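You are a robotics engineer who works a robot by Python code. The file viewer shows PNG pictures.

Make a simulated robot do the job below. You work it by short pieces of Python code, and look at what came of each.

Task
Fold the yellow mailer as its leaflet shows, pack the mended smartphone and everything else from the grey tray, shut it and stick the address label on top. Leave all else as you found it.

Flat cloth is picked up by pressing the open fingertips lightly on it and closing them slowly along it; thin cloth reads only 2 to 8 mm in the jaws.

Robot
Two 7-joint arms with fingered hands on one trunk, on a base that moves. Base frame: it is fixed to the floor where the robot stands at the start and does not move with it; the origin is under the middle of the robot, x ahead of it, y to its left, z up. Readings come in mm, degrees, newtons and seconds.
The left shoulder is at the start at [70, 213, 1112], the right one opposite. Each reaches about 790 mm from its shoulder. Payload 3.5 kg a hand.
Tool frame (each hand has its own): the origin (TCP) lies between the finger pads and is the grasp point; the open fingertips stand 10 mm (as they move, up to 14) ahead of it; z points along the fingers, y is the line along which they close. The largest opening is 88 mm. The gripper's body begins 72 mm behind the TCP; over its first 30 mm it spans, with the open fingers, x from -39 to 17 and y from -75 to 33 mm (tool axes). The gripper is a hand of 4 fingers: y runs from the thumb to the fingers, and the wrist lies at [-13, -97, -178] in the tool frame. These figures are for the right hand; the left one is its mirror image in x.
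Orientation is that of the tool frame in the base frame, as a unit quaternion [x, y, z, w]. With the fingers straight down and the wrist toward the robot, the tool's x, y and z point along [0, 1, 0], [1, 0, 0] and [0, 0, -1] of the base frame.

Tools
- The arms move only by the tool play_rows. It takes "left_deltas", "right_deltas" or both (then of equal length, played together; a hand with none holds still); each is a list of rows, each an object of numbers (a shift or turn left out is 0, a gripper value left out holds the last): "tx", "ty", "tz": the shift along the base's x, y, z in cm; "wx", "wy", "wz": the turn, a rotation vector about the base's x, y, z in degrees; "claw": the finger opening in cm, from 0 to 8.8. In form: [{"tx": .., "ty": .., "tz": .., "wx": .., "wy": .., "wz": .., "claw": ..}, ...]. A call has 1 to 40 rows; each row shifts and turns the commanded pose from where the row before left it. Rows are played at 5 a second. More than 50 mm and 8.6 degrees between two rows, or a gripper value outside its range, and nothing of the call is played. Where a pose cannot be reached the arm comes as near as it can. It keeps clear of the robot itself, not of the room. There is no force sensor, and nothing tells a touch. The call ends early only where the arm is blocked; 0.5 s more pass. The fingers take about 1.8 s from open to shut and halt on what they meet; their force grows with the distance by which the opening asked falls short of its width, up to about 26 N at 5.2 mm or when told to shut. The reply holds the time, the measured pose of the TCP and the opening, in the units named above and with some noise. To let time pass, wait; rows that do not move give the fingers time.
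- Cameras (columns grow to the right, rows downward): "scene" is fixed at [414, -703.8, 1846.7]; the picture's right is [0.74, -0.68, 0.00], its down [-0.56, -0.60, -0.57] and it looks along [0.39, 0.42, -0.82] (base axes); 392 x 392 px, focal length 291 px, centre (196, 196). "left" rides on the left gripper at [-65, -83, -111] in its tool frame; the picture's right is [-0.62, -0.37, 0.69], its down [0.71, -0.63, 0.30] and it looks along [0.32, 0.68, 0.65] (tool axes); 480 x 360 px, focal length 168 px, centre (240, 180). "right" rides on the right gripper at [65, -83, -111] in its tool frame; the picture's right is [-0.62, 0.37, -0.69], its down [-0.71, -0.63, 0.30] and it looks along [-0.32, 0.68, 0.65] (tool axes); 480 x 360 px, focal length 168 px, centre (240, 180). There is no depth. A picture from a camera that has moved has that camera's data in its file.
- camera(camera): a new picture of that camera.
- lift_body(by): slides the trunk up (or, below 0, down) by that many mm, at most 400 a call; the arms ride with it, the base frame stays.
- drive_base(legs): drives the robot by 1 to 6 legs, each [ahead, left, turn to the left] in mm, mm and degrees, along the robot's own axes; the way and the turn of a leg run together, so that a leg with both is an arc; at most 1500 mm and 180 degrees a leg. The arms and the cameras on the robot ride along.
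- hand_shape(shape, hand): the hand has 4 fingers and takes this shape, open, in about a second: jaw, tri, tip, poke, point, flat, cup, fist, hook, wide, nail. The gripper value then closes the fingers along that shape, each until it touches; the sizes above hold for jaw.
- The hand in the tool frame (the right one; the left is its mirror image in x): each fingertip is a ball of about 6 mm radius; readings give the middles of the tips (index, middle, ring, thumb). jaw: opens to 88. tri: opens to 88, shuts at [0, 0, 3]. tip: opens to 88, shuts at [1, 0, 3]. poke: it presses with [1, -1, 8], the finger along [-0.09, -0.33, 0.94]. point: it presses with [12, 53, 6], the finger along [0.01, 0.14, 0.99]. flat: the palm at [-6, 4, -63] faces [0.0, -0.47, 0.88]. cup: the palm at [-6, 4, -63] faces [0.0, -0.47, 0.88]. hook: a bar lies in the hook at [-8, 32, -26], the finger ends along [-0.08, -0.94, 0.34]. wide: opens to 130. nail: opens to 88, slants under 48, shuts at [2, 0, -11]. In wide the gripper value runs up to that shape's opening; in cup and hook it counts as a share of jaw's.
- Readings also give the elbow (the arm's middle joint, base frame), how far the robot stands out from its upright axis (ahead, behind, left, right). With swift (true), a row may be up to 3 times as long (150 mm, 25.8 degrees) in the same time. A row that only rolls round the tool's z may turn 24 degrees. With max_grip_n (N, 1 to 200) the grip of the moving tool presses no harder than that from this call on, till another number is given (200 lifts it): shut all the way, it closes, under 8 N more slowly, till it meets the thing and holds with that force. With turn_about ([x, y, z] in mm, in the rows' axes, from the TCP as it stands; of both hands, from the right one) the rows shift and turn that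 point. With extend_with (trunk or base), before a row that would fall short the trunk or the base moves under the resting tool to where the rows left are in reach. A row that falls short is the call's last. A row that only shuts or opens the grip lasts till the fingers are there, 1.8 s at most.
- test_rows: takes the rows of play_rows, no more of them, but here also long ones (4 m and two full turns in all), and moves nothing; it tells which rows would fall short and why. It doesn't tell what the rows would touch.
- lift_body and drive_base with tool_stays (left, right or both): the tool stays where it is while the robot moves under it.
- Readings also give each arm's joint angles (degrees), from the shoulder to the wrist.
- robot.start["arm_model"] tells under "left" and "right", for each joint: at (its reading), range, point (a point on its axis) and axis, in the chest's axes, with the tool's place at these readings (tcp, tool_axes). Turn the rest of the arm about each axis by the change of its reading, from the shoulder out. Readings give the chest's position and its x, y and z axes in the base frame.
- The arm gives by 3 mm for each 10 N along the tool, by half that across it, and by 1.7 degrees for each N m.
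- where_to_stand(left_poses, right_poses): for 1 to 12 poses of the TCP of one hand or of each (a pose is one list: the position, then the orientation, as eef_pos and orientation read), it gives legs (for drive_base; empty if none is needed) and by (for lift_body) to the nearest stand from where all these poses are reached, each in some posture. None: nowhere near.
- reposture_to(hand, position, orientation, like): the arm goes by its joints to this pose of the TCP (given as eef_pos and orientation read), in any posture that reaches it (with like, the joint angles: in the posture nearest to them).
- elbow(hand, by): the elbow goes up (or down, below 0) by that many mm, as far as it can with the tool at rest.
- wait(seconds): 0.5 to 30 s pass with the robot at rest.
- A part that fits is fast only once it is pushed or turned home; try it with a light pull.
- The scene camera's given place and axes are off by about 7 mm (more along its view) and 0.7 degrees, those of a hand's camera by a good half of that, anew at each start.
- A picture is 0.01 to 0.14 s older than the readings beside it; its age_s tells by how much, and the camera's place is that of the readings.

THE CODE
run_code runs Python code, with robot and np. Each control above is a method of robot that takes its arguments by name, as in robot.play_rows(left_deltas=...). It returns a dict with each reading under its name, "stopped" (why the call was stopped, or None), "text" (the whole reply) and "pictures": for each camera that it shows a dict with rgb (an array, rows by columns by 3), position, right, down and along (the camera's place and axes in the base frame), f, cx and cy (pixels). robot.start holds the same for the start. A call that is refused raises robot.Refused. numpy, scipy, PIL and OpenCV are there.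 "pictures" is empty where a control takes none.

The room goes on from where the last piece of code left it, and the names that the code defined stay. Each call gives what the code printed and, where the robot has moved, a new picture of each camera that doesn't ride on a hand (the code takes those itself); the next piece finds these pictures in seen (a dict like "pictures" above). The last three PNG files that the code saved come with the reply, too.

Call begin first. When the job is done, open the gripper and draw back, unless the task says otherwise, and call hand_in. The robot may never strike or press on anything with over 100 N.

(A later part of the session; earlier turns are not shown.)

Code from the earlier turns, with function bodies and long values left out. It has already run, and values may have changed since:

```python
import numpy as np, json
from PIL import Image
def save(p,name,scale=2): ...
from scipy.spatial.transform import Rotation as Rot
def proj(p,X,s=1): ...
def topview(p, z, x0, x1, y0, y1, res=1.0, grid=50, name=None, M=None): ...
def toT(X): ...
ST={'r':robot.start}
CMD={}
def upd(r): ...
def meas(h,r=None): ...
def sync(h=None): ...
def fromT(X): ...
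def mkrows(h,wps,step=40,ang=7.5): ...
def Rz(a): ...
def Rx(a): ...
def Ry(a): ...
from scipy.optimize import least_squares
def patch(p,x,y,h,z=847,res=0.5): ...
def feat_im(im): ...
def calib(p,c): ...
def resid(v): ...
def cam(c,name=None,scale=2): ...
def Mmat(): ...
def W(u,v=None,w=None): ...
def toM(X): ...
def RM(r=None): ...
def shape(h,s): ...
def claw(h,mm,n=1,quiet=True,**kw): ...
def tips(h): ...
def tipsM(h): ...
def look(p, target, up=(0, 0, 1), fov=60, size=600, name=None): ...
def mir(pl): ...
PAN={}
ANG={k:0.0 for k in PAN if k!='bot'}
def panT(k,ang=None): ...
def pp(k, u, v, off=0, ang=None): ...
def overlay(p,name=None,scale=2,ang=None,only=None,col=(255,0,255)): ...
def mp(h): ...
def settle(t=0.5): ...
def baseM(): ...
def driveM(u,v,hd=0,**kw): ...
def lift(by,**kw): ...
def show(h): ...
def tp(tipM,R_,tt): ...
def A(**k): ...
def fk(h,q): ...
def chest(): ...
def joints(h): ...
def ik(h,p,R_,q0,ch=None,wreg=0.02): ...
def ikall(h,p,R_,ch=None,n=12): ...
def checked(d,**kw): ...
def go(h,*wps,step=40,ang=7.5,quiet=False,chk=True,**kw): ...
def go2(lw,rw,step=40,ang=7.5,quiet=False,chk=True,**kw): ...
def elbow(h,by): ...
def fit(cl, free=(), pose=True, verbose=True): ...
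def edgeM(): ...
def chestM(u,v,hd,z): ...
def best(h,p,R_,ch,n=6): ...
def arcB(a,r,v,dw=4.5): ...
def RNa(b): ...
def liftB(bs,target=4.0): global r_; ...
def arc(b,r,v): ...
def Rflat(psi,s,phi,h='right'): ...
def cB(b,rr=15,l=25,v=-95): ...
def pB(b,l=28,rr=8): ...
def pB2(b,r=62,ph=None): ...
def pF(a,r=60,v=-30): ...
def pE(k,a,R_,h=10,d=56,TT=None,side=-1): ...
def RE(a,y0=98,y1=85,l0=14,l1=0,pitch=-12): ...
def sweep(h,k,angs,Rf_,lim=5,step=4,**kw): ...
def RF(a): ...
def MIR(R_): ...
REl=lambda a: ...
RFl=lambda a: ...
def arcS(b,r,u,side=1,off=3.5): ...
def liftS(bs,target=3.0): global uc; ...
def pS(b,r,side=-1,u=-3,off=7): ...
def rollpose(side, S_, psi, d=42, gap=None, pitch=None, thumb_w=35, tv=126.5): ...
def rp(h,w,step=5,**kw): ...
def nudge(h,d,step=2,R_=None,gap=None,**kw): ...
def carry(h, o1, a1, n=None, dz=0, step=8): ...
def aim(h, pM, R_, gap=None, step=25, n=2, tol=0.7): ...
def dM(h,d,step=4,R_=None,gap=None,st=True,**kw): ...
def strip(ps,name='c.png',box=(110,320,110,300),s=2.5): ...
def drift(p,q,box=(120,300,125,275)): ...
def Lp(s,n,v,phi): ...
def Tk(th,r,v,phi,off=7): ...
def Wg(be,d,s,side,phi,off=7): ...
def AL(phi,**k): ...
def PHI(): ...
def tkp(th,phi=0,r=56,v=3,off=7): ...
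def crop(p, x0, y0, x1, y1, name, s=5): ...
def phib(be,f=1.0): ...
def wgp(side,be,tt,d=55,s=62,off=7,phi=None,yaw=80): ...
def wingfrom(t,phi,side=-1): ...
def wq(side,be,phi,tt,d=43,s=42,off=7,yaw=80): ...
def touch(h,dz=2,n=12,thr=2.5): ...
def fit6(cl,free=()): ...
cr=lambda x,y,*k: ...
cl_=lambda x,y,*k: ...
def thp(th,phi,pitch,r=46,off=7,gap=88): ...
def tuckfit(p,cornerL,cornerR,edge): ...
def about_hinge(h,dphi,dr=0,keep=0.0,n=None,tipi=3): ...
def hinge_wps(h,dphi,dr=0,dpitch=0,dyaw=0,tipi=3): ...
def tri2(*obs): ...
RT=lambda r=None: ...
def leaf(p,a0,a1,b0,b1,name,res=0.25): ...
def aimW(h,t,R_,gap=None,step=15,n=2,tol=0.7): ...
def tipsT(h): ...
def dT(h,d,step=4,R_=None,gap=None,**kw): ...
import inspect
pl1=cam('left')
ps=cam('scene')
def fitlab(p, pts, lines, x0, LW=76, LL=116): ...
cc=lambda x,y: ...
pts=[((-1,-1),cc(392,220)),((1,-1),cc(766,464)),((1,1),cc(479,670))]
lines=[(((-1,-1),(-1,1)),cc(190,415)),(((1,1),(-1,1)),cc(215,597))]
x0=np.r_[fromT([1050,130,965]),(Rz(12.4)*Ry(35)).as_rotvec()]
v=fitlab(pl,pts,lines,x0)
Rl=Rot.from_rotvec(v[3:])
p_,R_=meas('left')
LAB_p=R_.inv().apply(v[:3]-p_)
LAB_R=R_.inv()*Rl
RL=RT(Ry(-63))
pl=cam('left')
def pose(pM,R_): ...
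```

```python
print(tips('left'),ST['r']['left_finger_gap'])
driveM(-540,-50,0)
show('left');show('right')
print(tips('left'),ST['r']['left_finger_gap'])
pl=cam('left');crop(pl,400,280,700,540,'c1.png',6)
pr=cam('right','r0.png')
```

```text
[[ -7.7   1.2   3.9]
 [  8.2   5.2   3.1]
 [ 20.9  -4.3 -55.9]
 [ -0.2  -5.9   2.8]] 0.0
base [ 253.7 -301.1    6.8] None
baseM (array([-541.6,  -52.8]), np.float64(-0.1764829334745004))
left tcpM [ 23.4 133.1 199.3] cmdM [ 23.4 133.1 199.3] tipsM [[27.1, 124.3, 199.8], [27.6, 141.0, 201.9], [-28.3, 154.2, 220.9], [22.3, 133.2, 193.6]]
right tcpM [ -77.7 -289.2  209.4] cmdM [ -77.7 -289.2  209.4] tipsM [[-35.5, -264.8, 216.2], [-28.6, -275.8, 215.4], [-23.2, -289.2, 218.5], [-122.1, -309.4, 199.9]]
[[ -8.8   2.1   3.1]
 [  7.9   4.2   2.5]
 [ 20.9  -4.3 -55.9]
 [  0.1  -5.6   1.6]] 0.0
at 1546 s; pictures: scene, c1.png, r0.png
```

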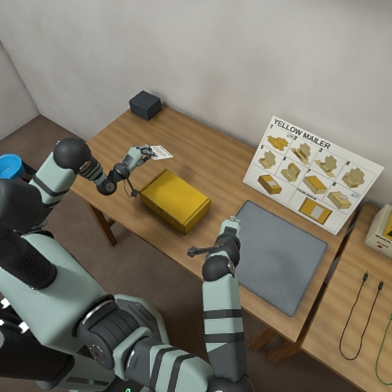

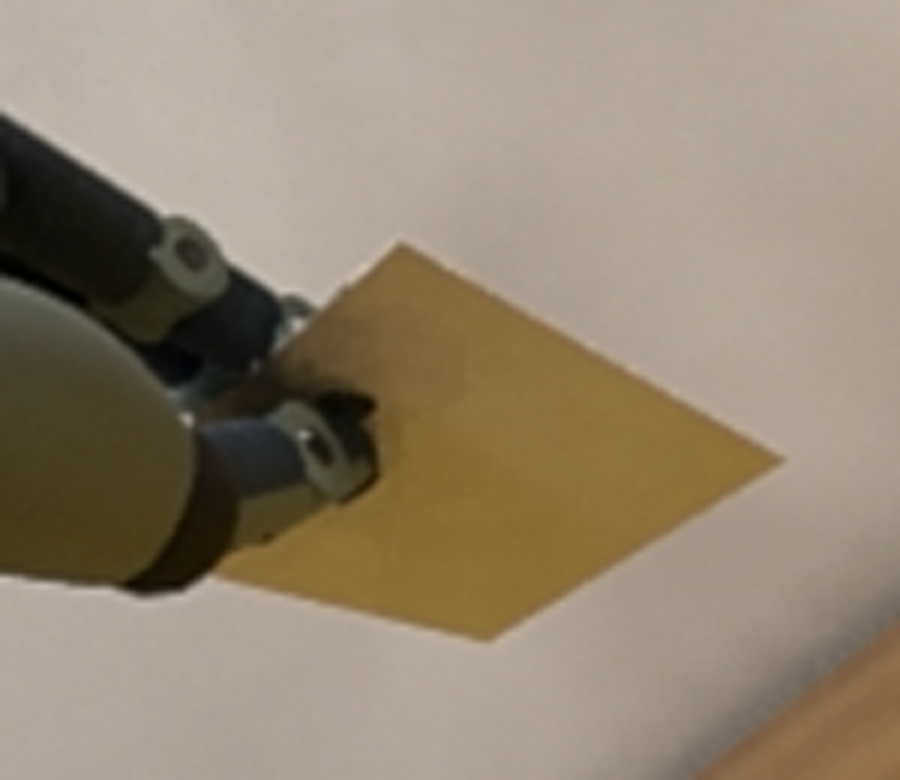

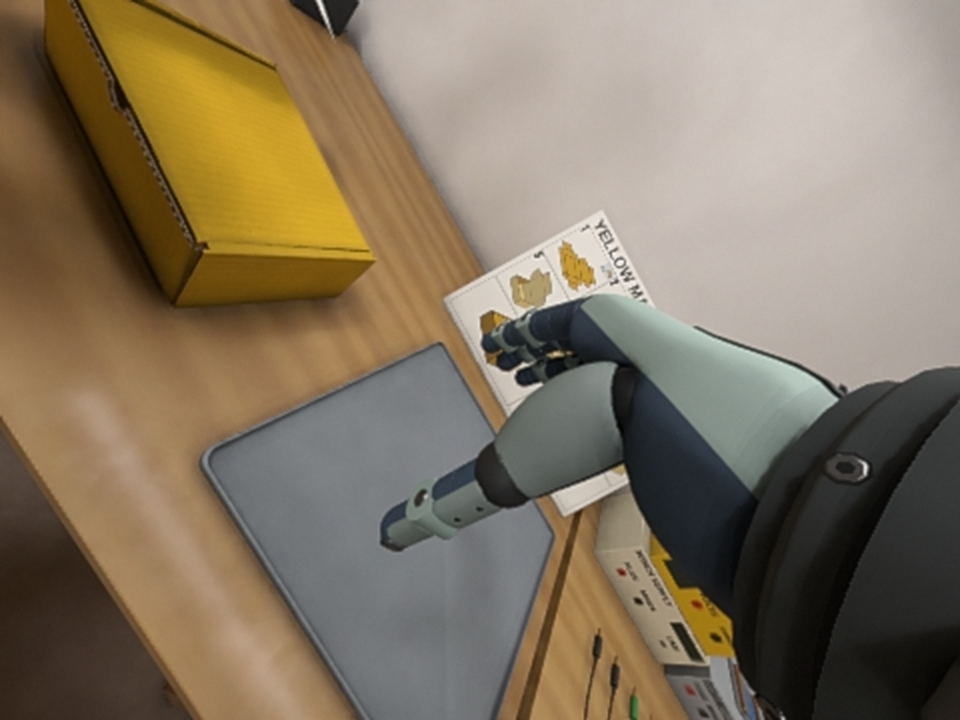

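```python
print(PAN.keys());print({k:round(float(v),1) for k,v in ANG.items()})
ps=cam('scene')
overlay(pr,'r0.png')
topview(pr,77,-120,120,-160,160,res=0.4,grid=25,name='t1.png',M=Mmat())
topview(ps,77,-120,120,-160,160,res=0.4,grid=25,name='t2.png',M=Mmat());
```

```text
dict_keys(['bot', 'F', 'B', 'lid', 'tuck', 'eFL', 'eBL', 'SL', 'spL', 'IL', 'wL', 'eFR', 'eBR', 'SR', 'spR', 'IR', 'wR'])
{'F': 85.7, 'B': 92.6, 'lid': 88.7, 'tuck': 89.0, 'eFL': 89.0, 'eBL': 89.0, 'SL': 90.0, 'spL': 90.0, 'IL': 90.0, 'wL': 97.7, 'eFR': 90.0, 'eBR': 90.0, 'SR': 89.8, 'spR': 90.0, 'IR': 90.0, 'wR': 94.4}
at 1546 s; pictures: r0.png, t1.png, t2.png
```

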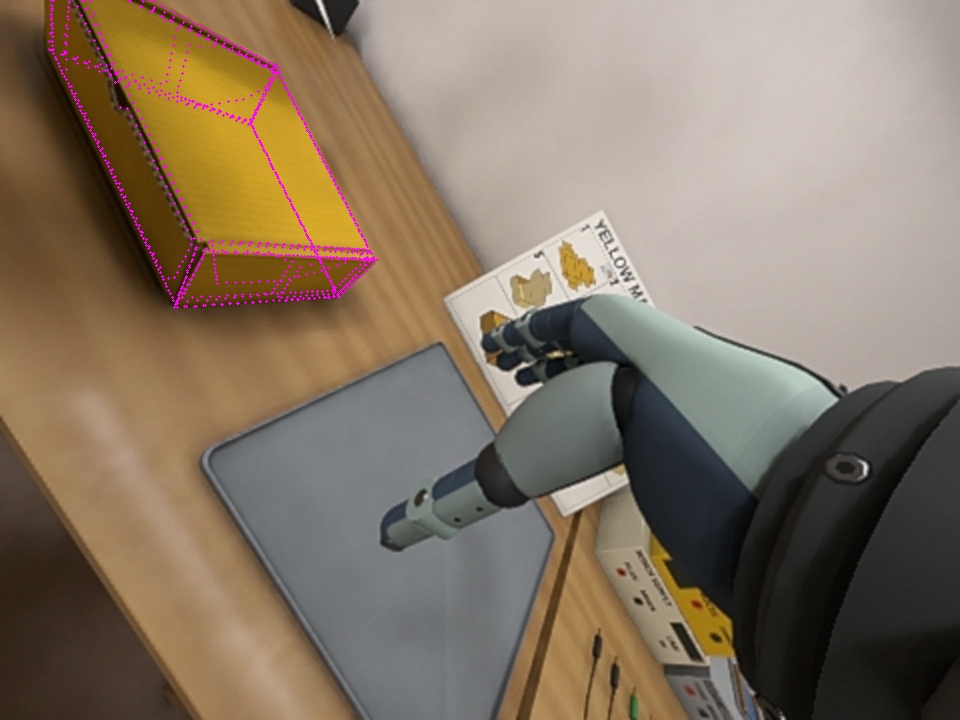

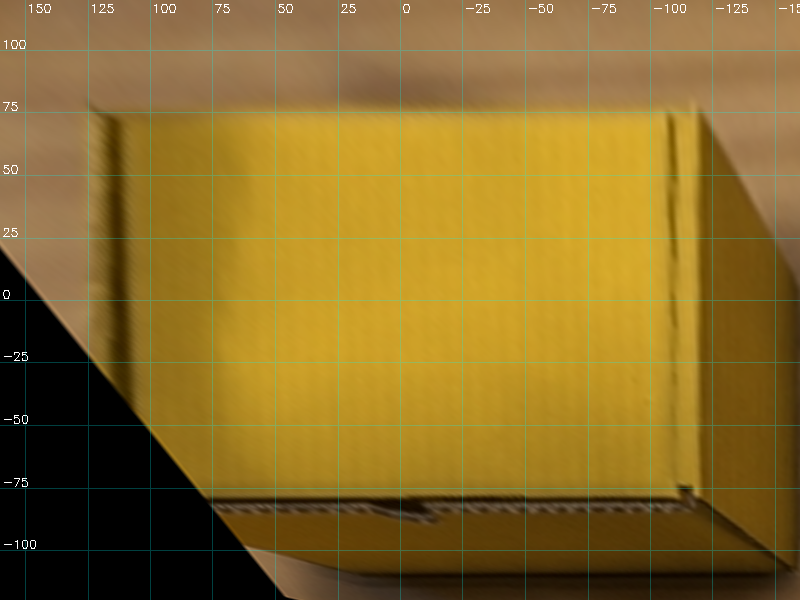

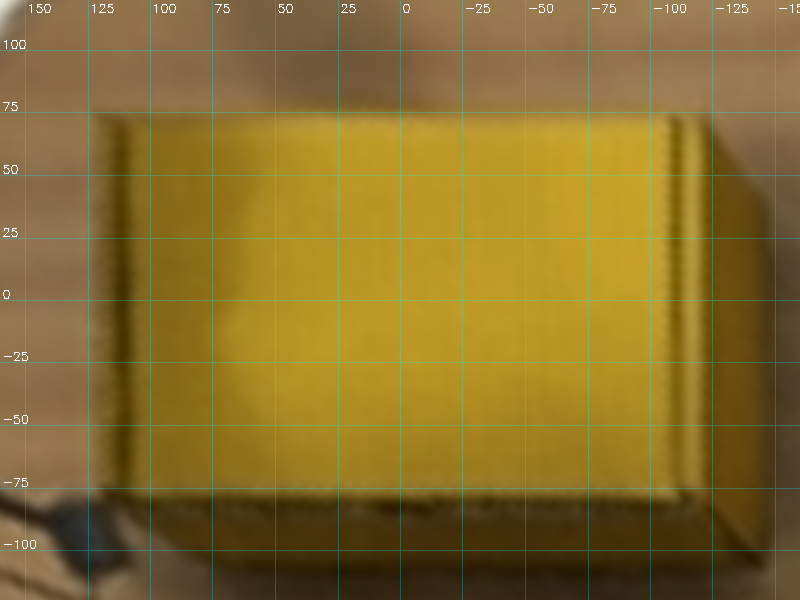

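```python
import os,glob
print(sorted(glob.glob('*.png'),key=os.path.getmtime)[:80])
pics={k:v for k,v in globals().items() if isinstance(v,dict) and 'rgb' in v and 'position' in v}
LC=fromT([1000,-740,900])
for k,p in pics.items():
    d=LC-p['position'];zc=d@p['along']
    if zc>0:
        q=proj(p,LC);h,w=np.asarray(p['rgb']).shape[:2]
        if 0<q[0]<w and 0<q[1]<h: print(k,round(float(np.linalg.norm(d))),q.round(),w,h)
```

```text
['scene.png', 'left.png', 'top.png', 'right.png', 'leaf.png', 'leafL.png', 'leafR.png', 'rl.png', 'r1.png', 't.png', 'a0.png', 'tb.png', 'ta.png', 'l1.png', 'r.png', 'b.png', 'a.png', 'l.png', 'c.png', 's.png', 's0.png', 'c2.png', 'c3.png', 'l0.png', 'c1.png', 'r0.png', 't1.png', 't2.png']
S 1206 [298. 202.] 392 392
R 872 [295. 109.] 480 360
B 373 [259. 130.] 480 360
C 481 [250.  65.] 480 360
pr 568 [271. 201.] 480 360
ps 1208 [297. 197.] 392 392
pd_ 592 [360. 212.] 480 360
pe 415 [307. 108.] 480 360
pf 472 [327. 160.] 480 360
pg 627 [356. 222.] 480 360
pl0 807 [224. 163.] 480 360
pr0 588 [381. 303.] 480 360
at 1546 s; pictures: none, as the robot has not moved
```

View leafR.png

```text
The path leafR.png is not an absolute path, it should start with `/`. Maybe you meant /leafR.png?
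```

```python
print(os.getcwd())
Image.open('leafL.png').save('c1.png');Image.open('leafR.png').save('c2.png');Image.open('leaf.png').save('c3.png')
```

```text
/workdir/runs/start0
at 1546 s; pictures: c1.png, c2.png, c3.png
```

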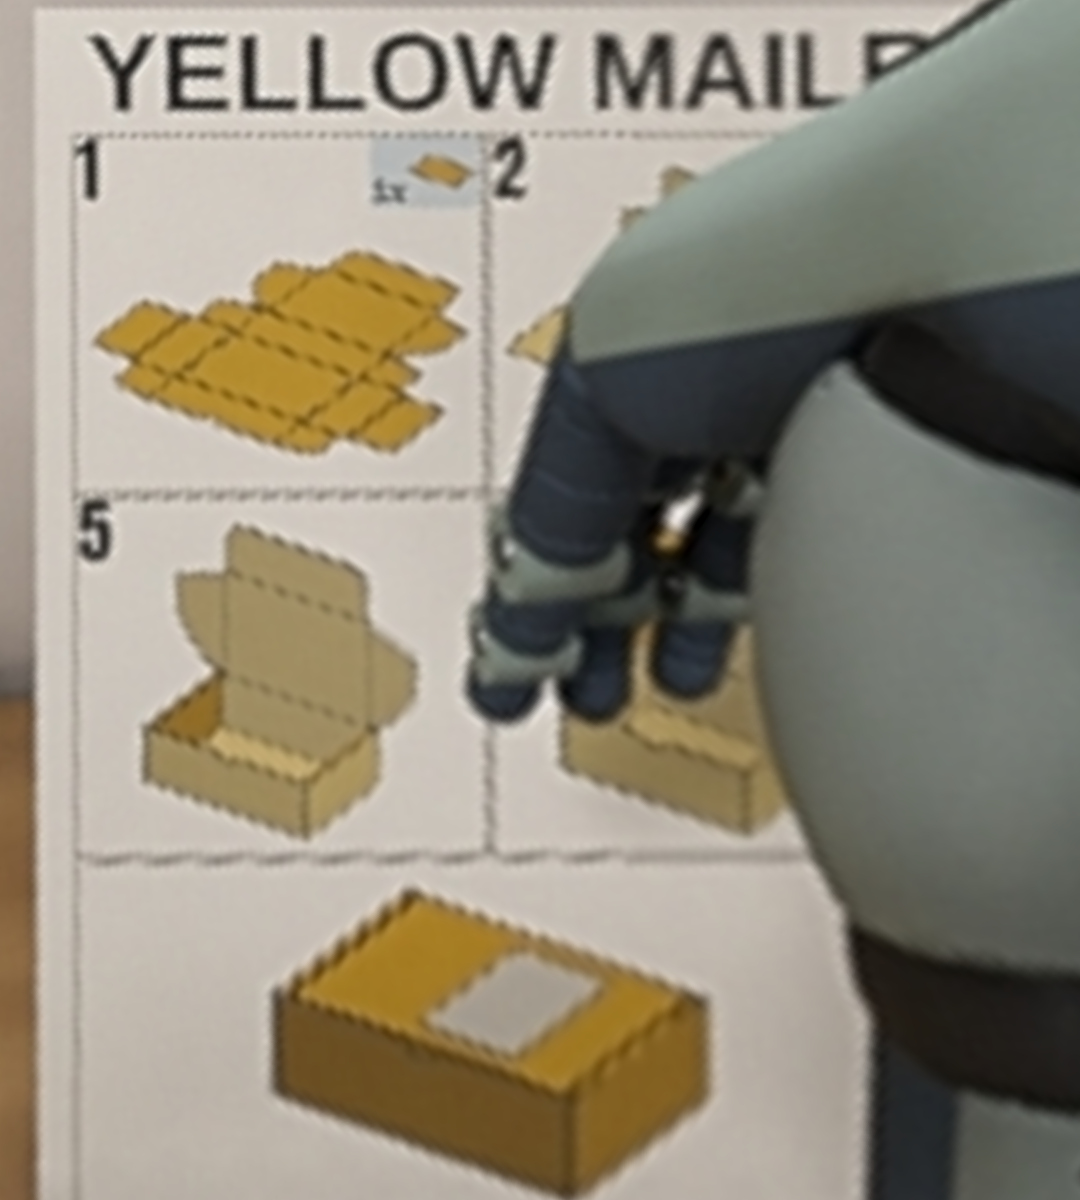

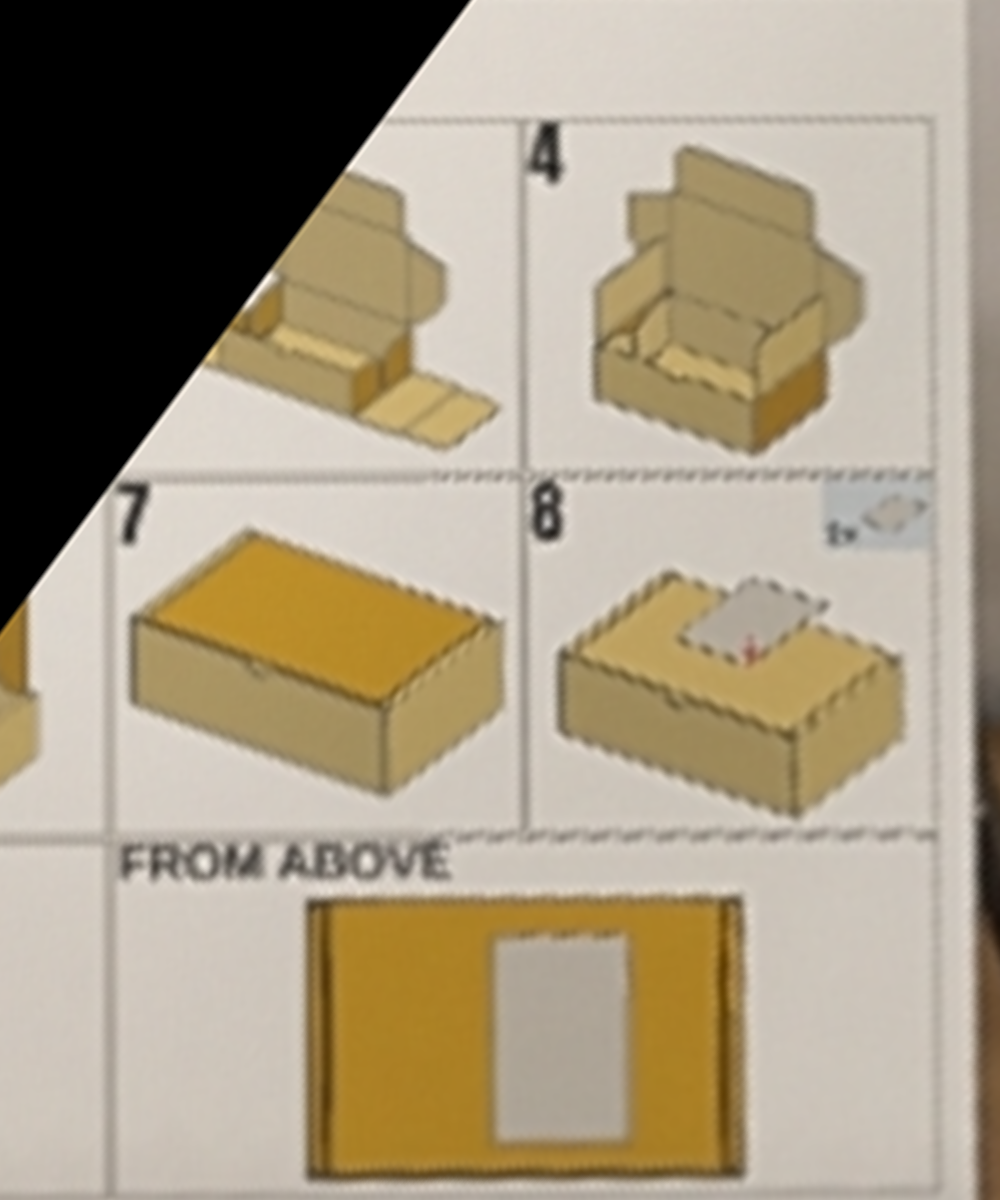

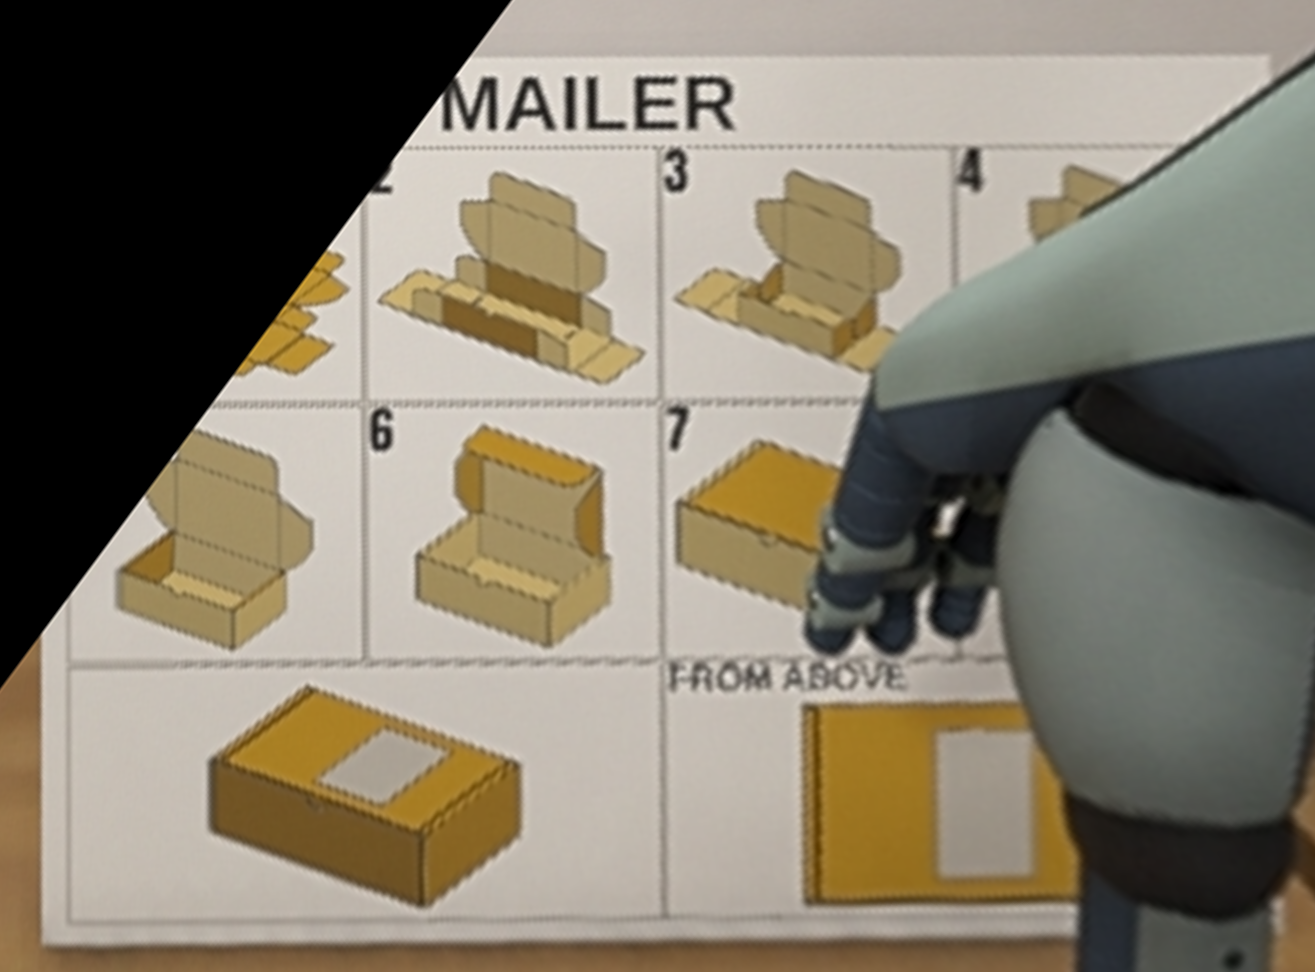

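```python
RLm=RM(Ry(-63))
go('left',(W(-40,-20,185),RLm),step=15,quiet=True);settle();show('left');print(joints('left'))
shape('right','poke') if list(inspect.signature(shape).parameters)[0]=='h' else shape('poke','right')
RRp=RM(Rz(75))
go('right',(W(40,-150,190),RRp),step=25,quiet=True);settle();show('right');print(joints('right'))
pl=cam('left','l0.png');pr=cam('right','r0.png')
print(tips('left'),tips('right'))
```

```text
left tcpM [-38.  -20.6 184.7] cmdM [-40. -20. 185.] tipsM [[-34.4, -29.4, 185.2], [-33.9, -12.7, 187.3], [-89.7, 0.6, 206.3], [-38.3, -21.4, 178.0]]
[131.5  -8.4  22.3 129.9 -56.1 111.9 -69.6]
right tcpM [  40.4 -149.   191.8] cmdM [  40. -150.  190.] tipsM [[36.5, -150.6, 191.0], [47.3, -154.0, 229.9], [58.9, -159.9, 237.8], [35.1, -149.8, 226.0]]
[127.3  22.   49.6  67.9  29.8 -53.9 -89.2]
[[ -7.4   1.9   2.6]
 [  8.9   4.5   3.4]
 [ 20.9  -4.3 -55.9]
 [  0.1  -5.7   1.7]] [[  3.4  -2.5   0.8]
 [ -7.8  -3.1 -38.1]
 [-20.5  -5.9 -46. ]
 [  5.   -2.1 -34.2]]
at 1553 s; pictures: scene, l0.png, r0.png
```

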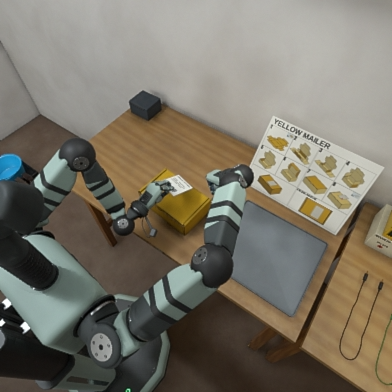

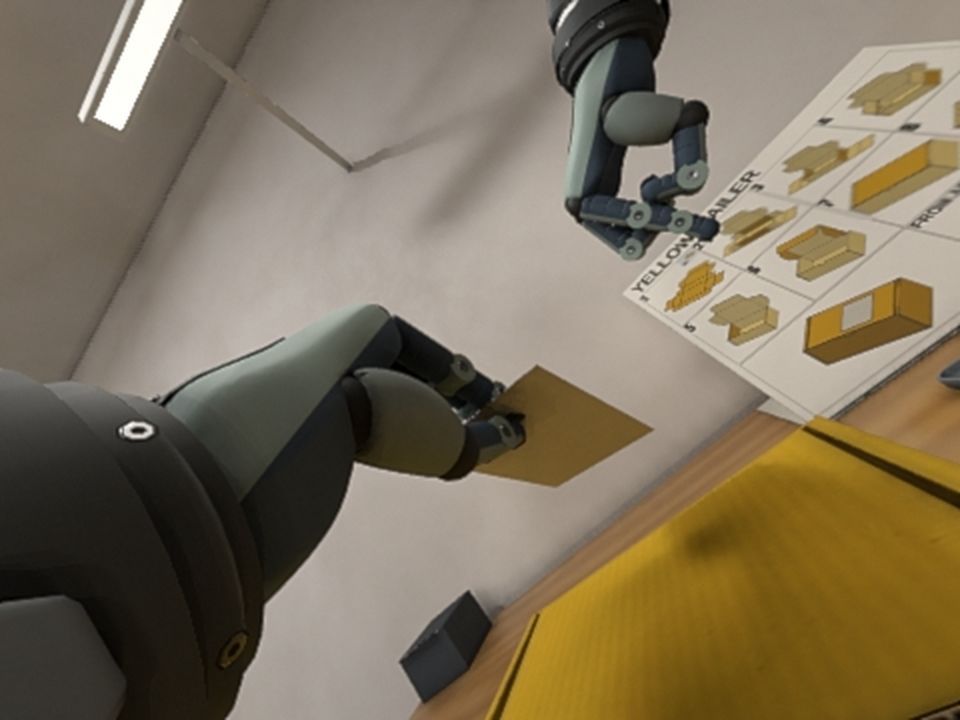

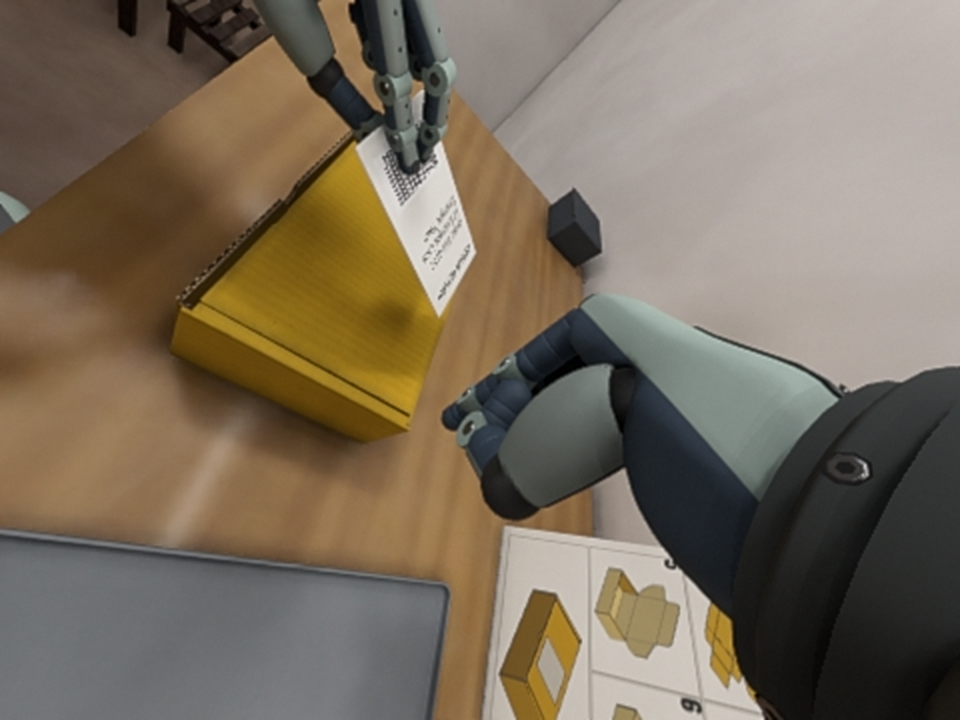

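```python
crop(pl,400,280,700,540,'c1.png',6);crop(pr,320,60,520,340,'c2.png',6)
print([ (j['range']) for j in robot.start['arm_model']['left']['joints']] if 'joints' in robot.start['arm_model']['left'] else robot.start['arm_model']['left'].keys())
def tst(h,*wps):
    rows,_=mkrows(h,wps,40,7.5);r=robot.test_rows(**{h+'_deltas':rows});print(h,r['text'][:500])
tst('left',(W(-25,-20,135),RLm),(W(-42,-20,92),RLm),(W(-100,-20,92),RLm))
tst('right',(W(50,-20,150),RRp),(W(50,-20,85),RRp))
```

```text
dict_keys(['at', 'range', 'point', 'axis', 'slides', 'tcp', 'tool_axes'])
left left hand would fall short: row 5, 6 (row 5: joint 6 at its end (1 is at the shoulder); short by 30.0 mm and 0.0 degrees; another posture of the arm reaches the last pose; with extend_with the robot looks for a place from which the rows are in reach)
left fingertips at the last pose, as now bent (base frame): [[692.0, -221.0, 932.0], [692.0, -206.0, 935.0], [635.0, -200.0, 954.0], [687.0, -215.0, 926.0]]
right every row is in reach
right fingertips at the last pose, as now bent (base frame): [[833.0, -198.0, 925.0], [844.0, -199.0, 965.0], [856.0, -204.0, 972.0], [831.0, -198.0, 960.0]]
at 1553 s; pictures: scene, c1.png, c2.png
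```

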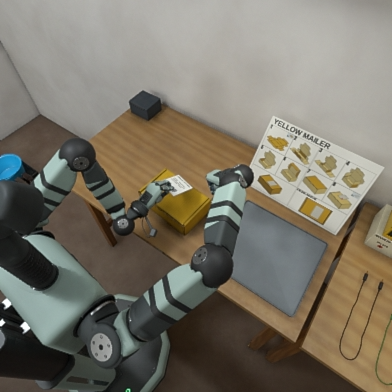

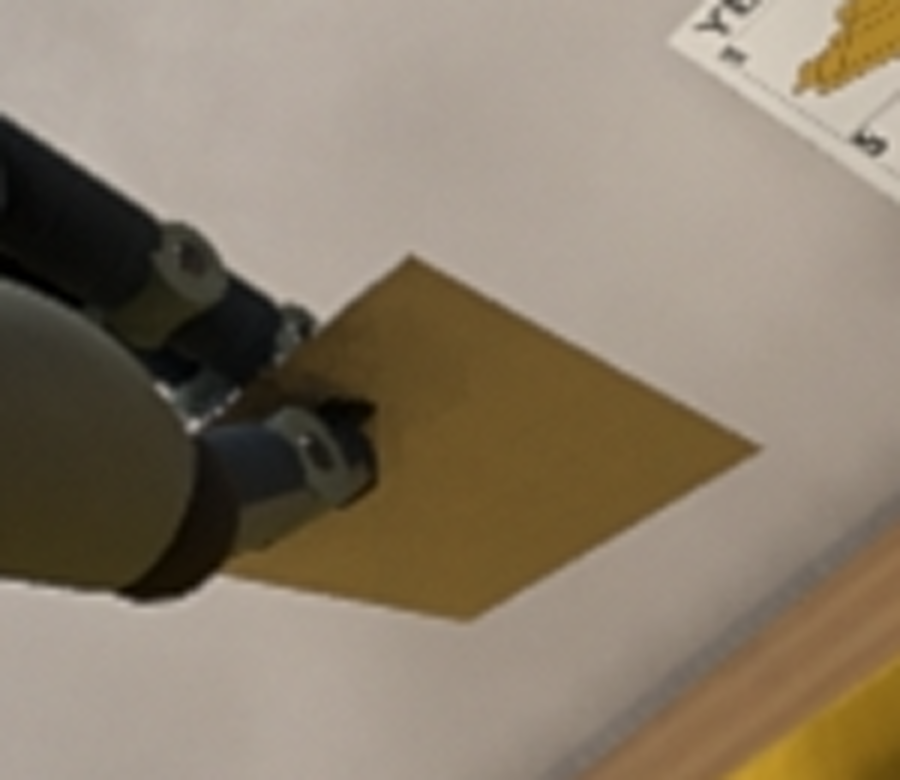

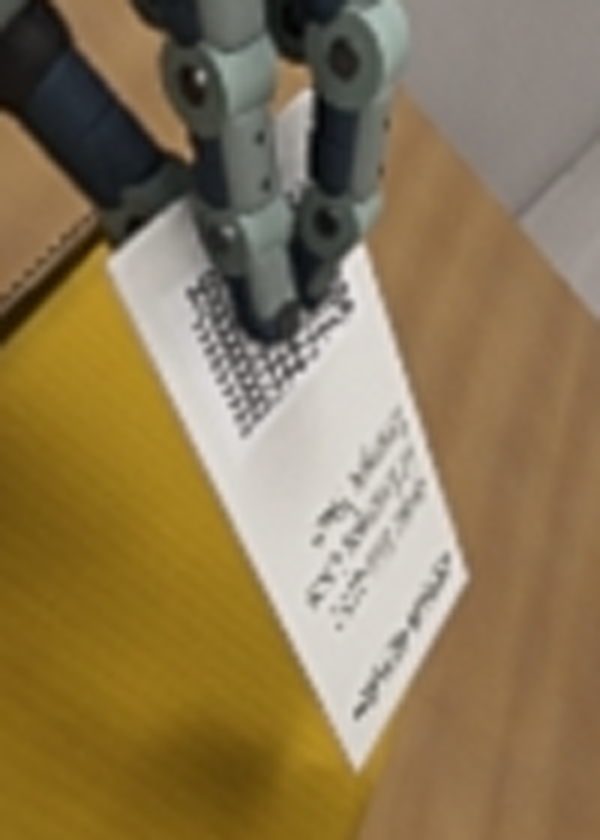

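```python
def fitlab2(obs,x0=None,LW=76,LL=116,verbose=True):
    # obs: (pic,corner,xy) or (pic,(c1,c2),xy); pose in M frame
    def cor(v,a,b): return W(v[:3]+Rot.from_euler('ZYX',v[3:6],degrees=True).apply([a*LL/2,b*LW/2,0]))
    def f(v):
        r=[]
        for p,c,xy in obs:
            if np.ndim(c)==1: r+=list(proj(p,cor(v,*c))-xy)
            else:
                q1=proj(p,cor(v,*c[0]));q2=proj(p,cor(v,*c[1]));d=(q2-q1)/np.linalg.norm(q2-q1);e=np.array(xy)-q1;r.append(d[0]*e[1]-d[1]*e[0])
        return np.array(r)
    s=least_squares(f,np.array(x0 if x0 is not None else [0,-20,160,0,30,0.]));v=s.x
    if verbose:
        print('label centre',v[:3].round(1),'yaw/pitch/roll',v[3:].round(1),'res',f(v).round(1))
        print('corners',[toM(cor(v,a,b)).round(1).tolist() for a,b in [(-1,-1),(-1,1),(1,1),(1,-1)]])
    return v
cr=lambda x,y:np.array([160+x/6,30+y/6])
oL=[(pl,(-1,-1),cc(411,254)),(pl,(1,-1),cc(763,448)),(pl,(1,1),cc(470,623)),(pl,((-1,-1),(-1,1)),cc(205,425)),(pl,((1,1),(-1,1)),cc(222,573))]
oR=[(pr,(-1,-1),cr(107,262)),(pr,(1,-1),cr(358,772)),(pr,(1,1),cr(470,577)),(pr,(-1,1),cr(308,90))]
fitlab2(oL);fitlab2(oR);v=fitlab2(oL+oR)
print(robot.start['arm_model']['left']['range'])
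lift(-80,tool_stays='both');show('left');show('right');print(joints('left'),joints('right'))
tst('left',(W(-25,-20,135),RLm),(W(-42,-20,92),RLm),(W(-100,-20,92),RLm))
tst('right',(W(50,-20,150),RRp),(W(50,-20,85),RRp))
```

```text
label centre [  2.5 -16.9 165.9] yaw/pitch/roll [ 0.5 29.7  8.9] res [ 0.1 -0.  -0.1  0.1  0.2 -0.2 -0.1  0.2]
corners [[-50.5, -54.9, 189.6], [-45.3, 20.3, 199.8], [55.5, 21.1, 142.3], [50.3, -54.1, 132.1]]
label centre [ -2.9 -14.2 160.8] yaw/pitch/roll [-0.  29.4  9. ] res [-0.2  0.1  0.3 -0.4 -0.3  0.4  0.2 -0.1]
corners [[-56.4, -51.7, 184.1], [-50.5, 23.4, 194.4], [50.6, 23.3, 137.5], [44.7, -51.8, 127.1]]
label centre [ -2.8 -18.7 165.1] yaw/pitch/roll [ 0.4 29.2  9. ] res [ 0.7 -0.2  1.5  0.2  0.4  0.4 -0.   1.4 -0.1 -0.5  1.8  0.7  1.   0.5  0.9 -1.9]
corners [[-56.1, -56.6, 188.2], [-50.7, 18.5, 198.6], [50.6, 19.1, 142.1], [45.2, -56.0, 131.7]]
[[-66.0, 170.0], [-23.0, 147.0], [-147.0, 147.0], [2.0, 144.0], [-84.0, 84.0], [-115.0, 115.0], [-172.0, 172.0]]
chest [252.5, -297.1, 1015.7] None
left tcpM [-37.4 -20.9 185.5] cmdM [-37.4 -20.9 185.5] tipsM [[-34.6, -28.8, 184.3], [-32.3, -12.0, 188.0], [-89.0, 0.3, 207.1], [-38.4, -20.7, 179.6]]
right tcpM [  40.  -149.5  191. ] cmdM [  40.  -149.5  191. ] tipsM [[36.0, -151.0, 190.2], [46.9, -154.5, 229.1], [58.5, -160.4, 236.9], [34.8, -150.2, 225.2]]
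[136.8   4.6  32.8 131.7 -63.8 107.3 -92.3] [132.7  16.5  47.9  56.4  33.3 -66.4 -89.1]
left left hand would fall short: row 5, 6 (row 5: joint 6 at its end (1 is at the shoulder); short by 15.0 mm and 0.0 degrees; the last pose is in reach with the trunk moved by 100.0 mm; with extend_with the robot looks for a place from which the rows are in reach)
left fingertips at the last pose, as now bent (base frame): [[691.0, -222.0, 933.0], [691.0, -206.0, 935.0], [634.0, -200.0, 954.0], [686.0, -215.0, 927.0]]
right every row is in reach
right fingertips at the last pose, as now bent (base frame): [[834.0, -200.0, 925.0], [844.0, -201.0, 965.0], [857.0, -206.0, 972.0], [831.0, -200.0, 960.0]]
at 1556 s; pictures: scene
```

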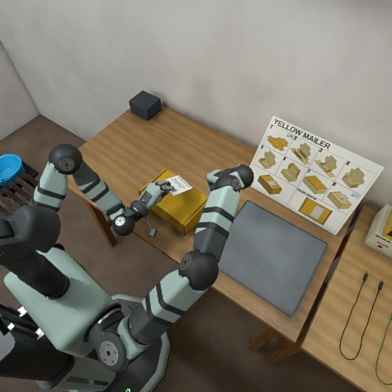

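```python
r=upd(robot.drive_base(legs=[[-30,0,0]],tool_stays='both'));settle();sync();print(r['stopped'],baseM())
show('left');show('right');print(joints('left'),joints('right'))
tst('left',(W(-25,-20,135),RLm),(W(-42,-20,92),RLm),(W(-100,-20,92),RLm),(W(-100,-20,150),RLm))
tst('right',(W(52,-20,150),RRp),(W(52,-20,85),RRp))
pl=cam('left');pr=cam('right')
crop(pl,400,280,700,540,'c1.png',6);crop(pr,320,60,520,340,'c2.png',6)
```

```text
None (array([-574.6,  -49.1]), np.float64(-0.1764829334745004))
left tcpM [-38.1 -20.3 185.5] cmdM [-38.1 -20.3 185.5] tipsM [[-35.4, -28.2, 184.3], [-33.0, -11.4, 188.0], [-89.7, 0.9, 207.1], [-39.2, -20.1, 179.7]]
right tcpM [  41.  -151.1  191.1] cmdM [  41.  -151.1  191.1] tipsM [[37.1, -152.7, 190.3], [47.9, -156.1, 229.2], [59.5, -162.0, 237.0], [35.8, -151.8, 225.3]]
[131.4   8.1  34.7 125.4 -66.1 102.3 -99.4] [127.1   9.7  43.2  40.7  28.3 -74.8 -88. ]
left left hand would fall short: row 6 (row 6: joint 6 at its end (1 is at the shoulder); short by 15.0 mm and 0.0 degrees; another posture of the arm reaches the last pose; with extend_with the robot looks for a place from which the rows are in reach)
left fingertips at the last pose, as now bent (base frame): [[692.0, -223.0, 991.0], [691.0, -207.0, 993.0], [635.0, -201.0, 1012.0], [687.0, -216.0, 985.0]]
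right every row is in reach
right fingertips at the last pose, as now bent (base frame): [[834.0, -198.0, 924.0], [845.0, -199.0, 964.0], [858.0, -204.0, 971.0], [832.0, -198.0, 959.0]]
at 1558 s; pictures: scene, c1.png, c2.png
```

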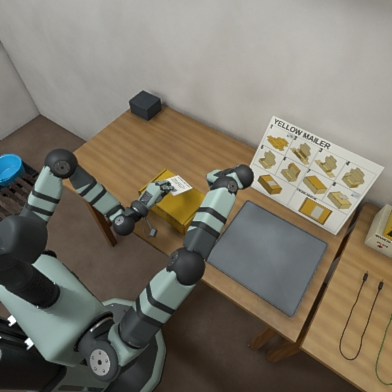

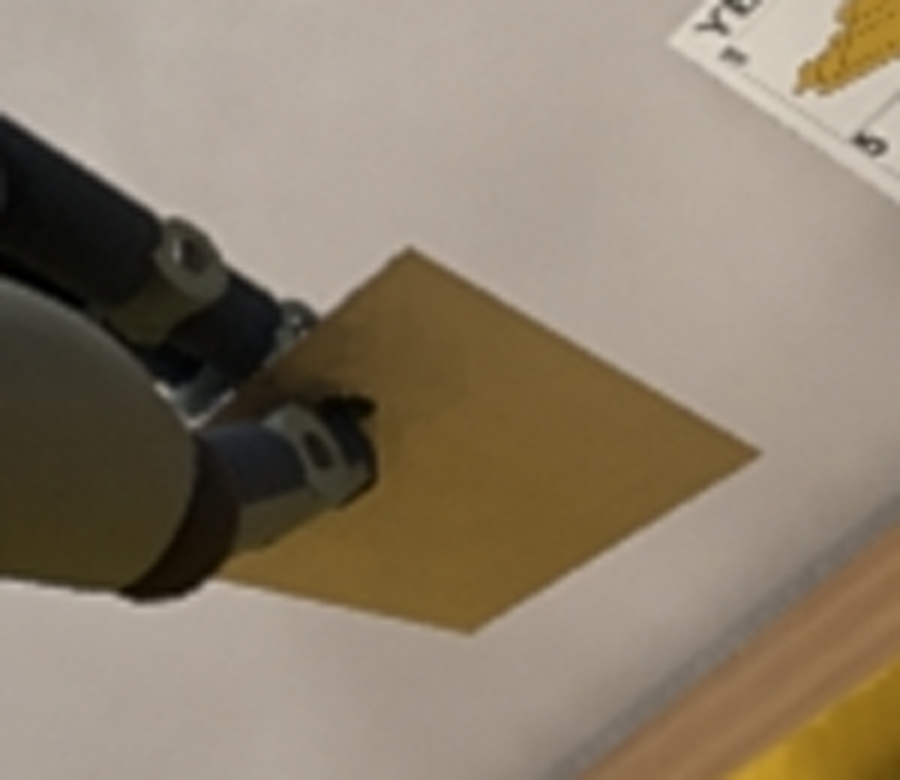

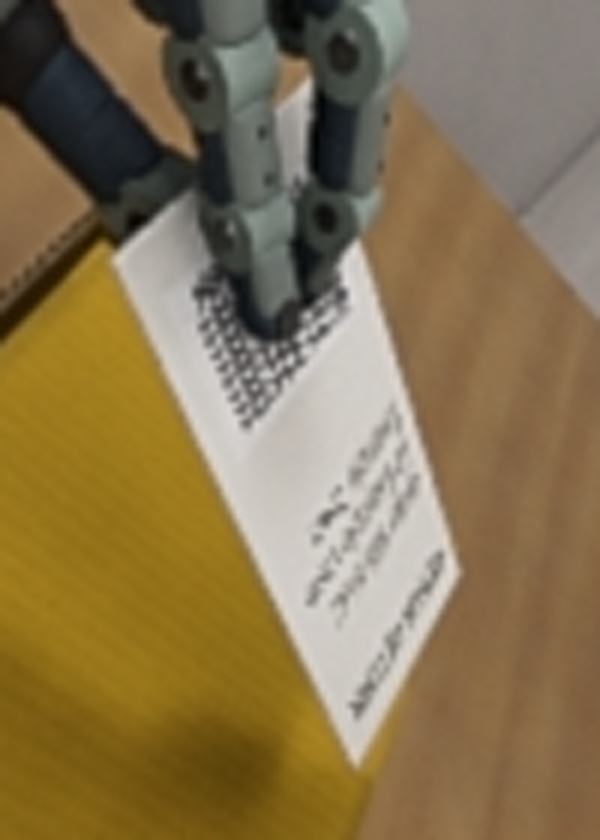

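```python
aim('left',(-30,-22,140),RLm,step=10)
aim('right',(52,-95,135),RRp)
pl=cam('left','l0.png');pr=cam('right','r0.png')
topview(pr,79,-120,120,-160,160,res=0.4,grid=25,name='t1.png',M=Mmat());
```

```text
left tcpM [-32.  -20.6 141.3] cmdM [-30.8 -20.4 141.9] tipsM [[-29.2, -28.5, 140.1], [-26.9, -11.7, 143.8], [-83.8, 0.1, 162.9], [-33.1, -20.5, 135.5]]
right tcpM [ 51. -96. 135.] cmdM [ 51.9 -97.2 135.4] tipsM [[47.0, -97.6, 134.2], [57.9, -101.0, 173.1], [69.4, -106.9, 180.9], [45.7, -96.7, 169.2]]
at 1566 s; pictures: scene, l0.png, r0.png, t1.png
```

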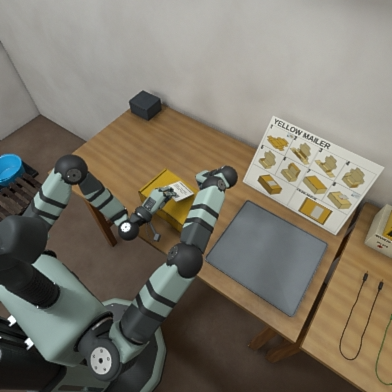

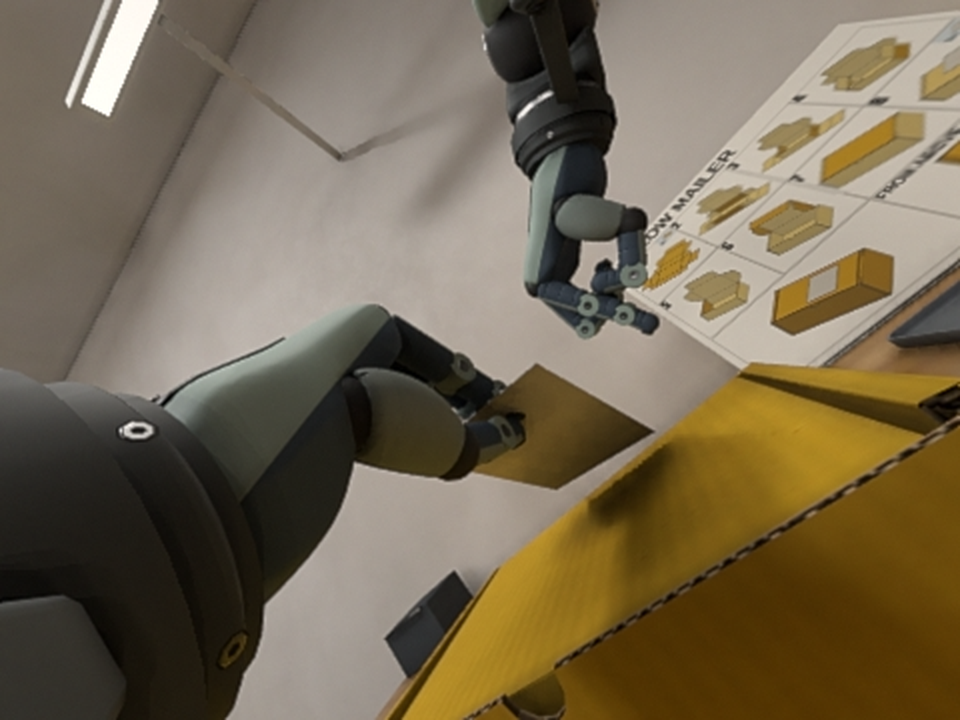

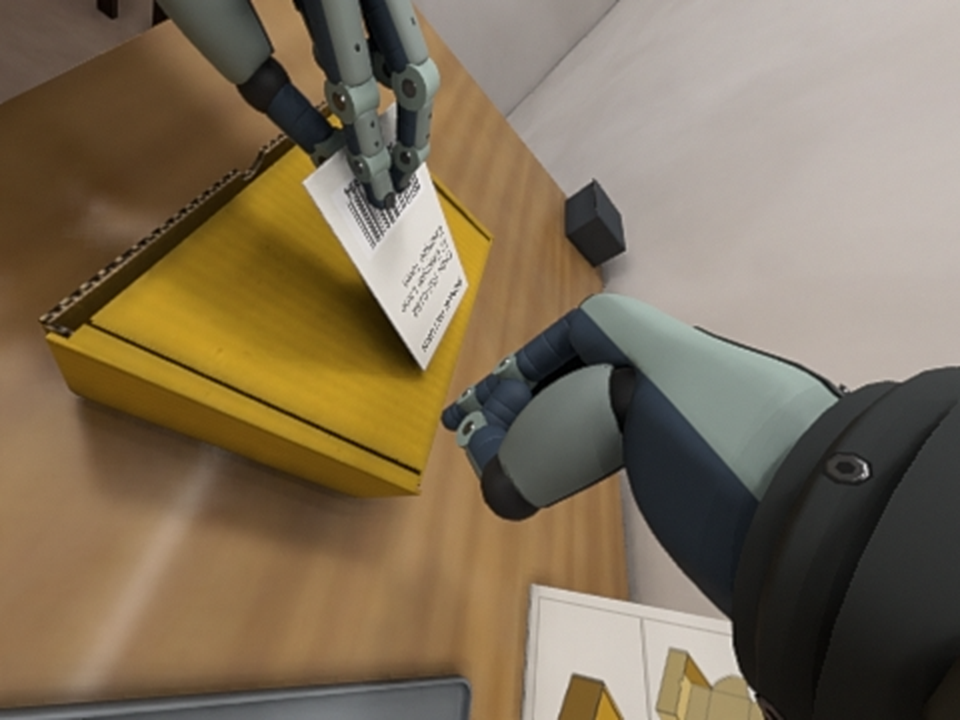

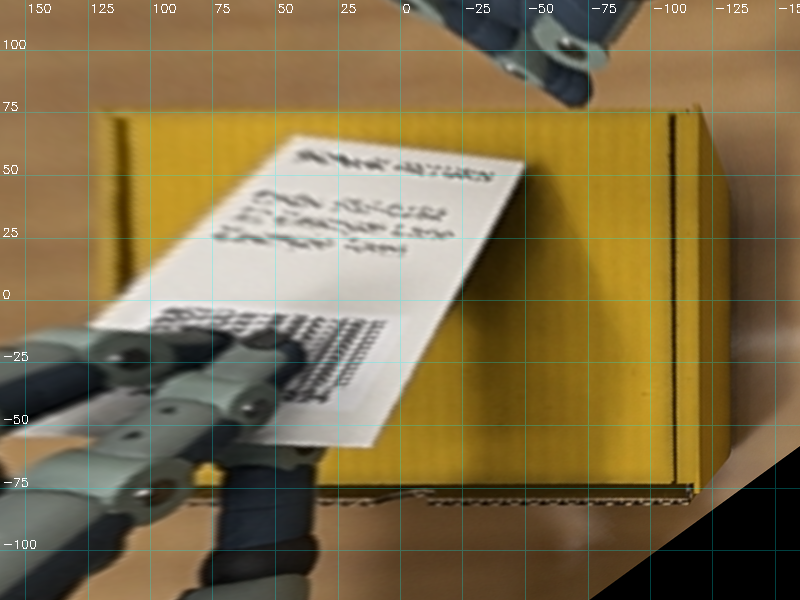

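```python
h2=lambda x,y:np.array([x/2,y/2])
oL=[(pl,(-1,-1),h2(537,363)),(pl,(1,-1),h2(655,432)),(pl,(1,1),h2(556,490))]
oR=[(pr,(-1,-1),h2(303,182)),(pr,(1,-1),h2(424,370)),(pr,(1,1),h2(468,286)),(pr,(-1,1),h2(393,104))]
fitlab2(oR,[0,-20,120,0,30,9]);v=fitlab2(oL+oR,[0,-20,120,0,30,9])
dM('left',(0,-1,-10),step=3)
dM('left',(-3,0,-8),step=3)
pl=cam('left','l0.png');pr=cam('right','r0.png')
topview(pr,79,-120,120,-160,160,res=0.4,grid=25,name='t1.png',M=Mmat());
```

```text
label centre [  5.1 -12.6 114.8] yaw/pitch/roll [-0.4 28.9  6.6] res [-0.5  0.1  0.9 -0.6 -0.9  0.6  0.6 -0.1]
corners [[-48.0, -49.9, 139.0], [-43.3, 25.5, 146.7], [58.3, 24.8, 90.6], [53.5, -50.6, 82.9]]
label centre [  5.2 -19.1 120.5] yaw/pitch/roll [ 1.  29.9  6.8] res [-0.6  0.9  0.4 -0.4  1.1  2.  -1.   1.2  2.2  2.  -0.1  1.   1.2 -3. ]
corners [[-46.6, -57.7, 145.5], [-43.5, 17.8, 153.3], [57.0, 19.6, 95.5], [54.0, -55.9, 87.7]]
left tcp [-31.4 -22.  131.8] tips [[-28.6, -29.9, 130.6], [-26.3, -13.1, 134.3], [-83.2, -1.2, 153.3], [-32.4, -21.9, 125.9]] gap 0.0
left tcp [-34.2 -19.7 122.8] tips [[-31.4, -27.6, 121.6], [-29.2, -10.8, 125.3], [-86.0, 1.0, 144.3], [-35.3, -19.6, 116.9]] gap 0.0
at 1569 s; pictures: scene, l0.png, r0.png, t1.png
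```

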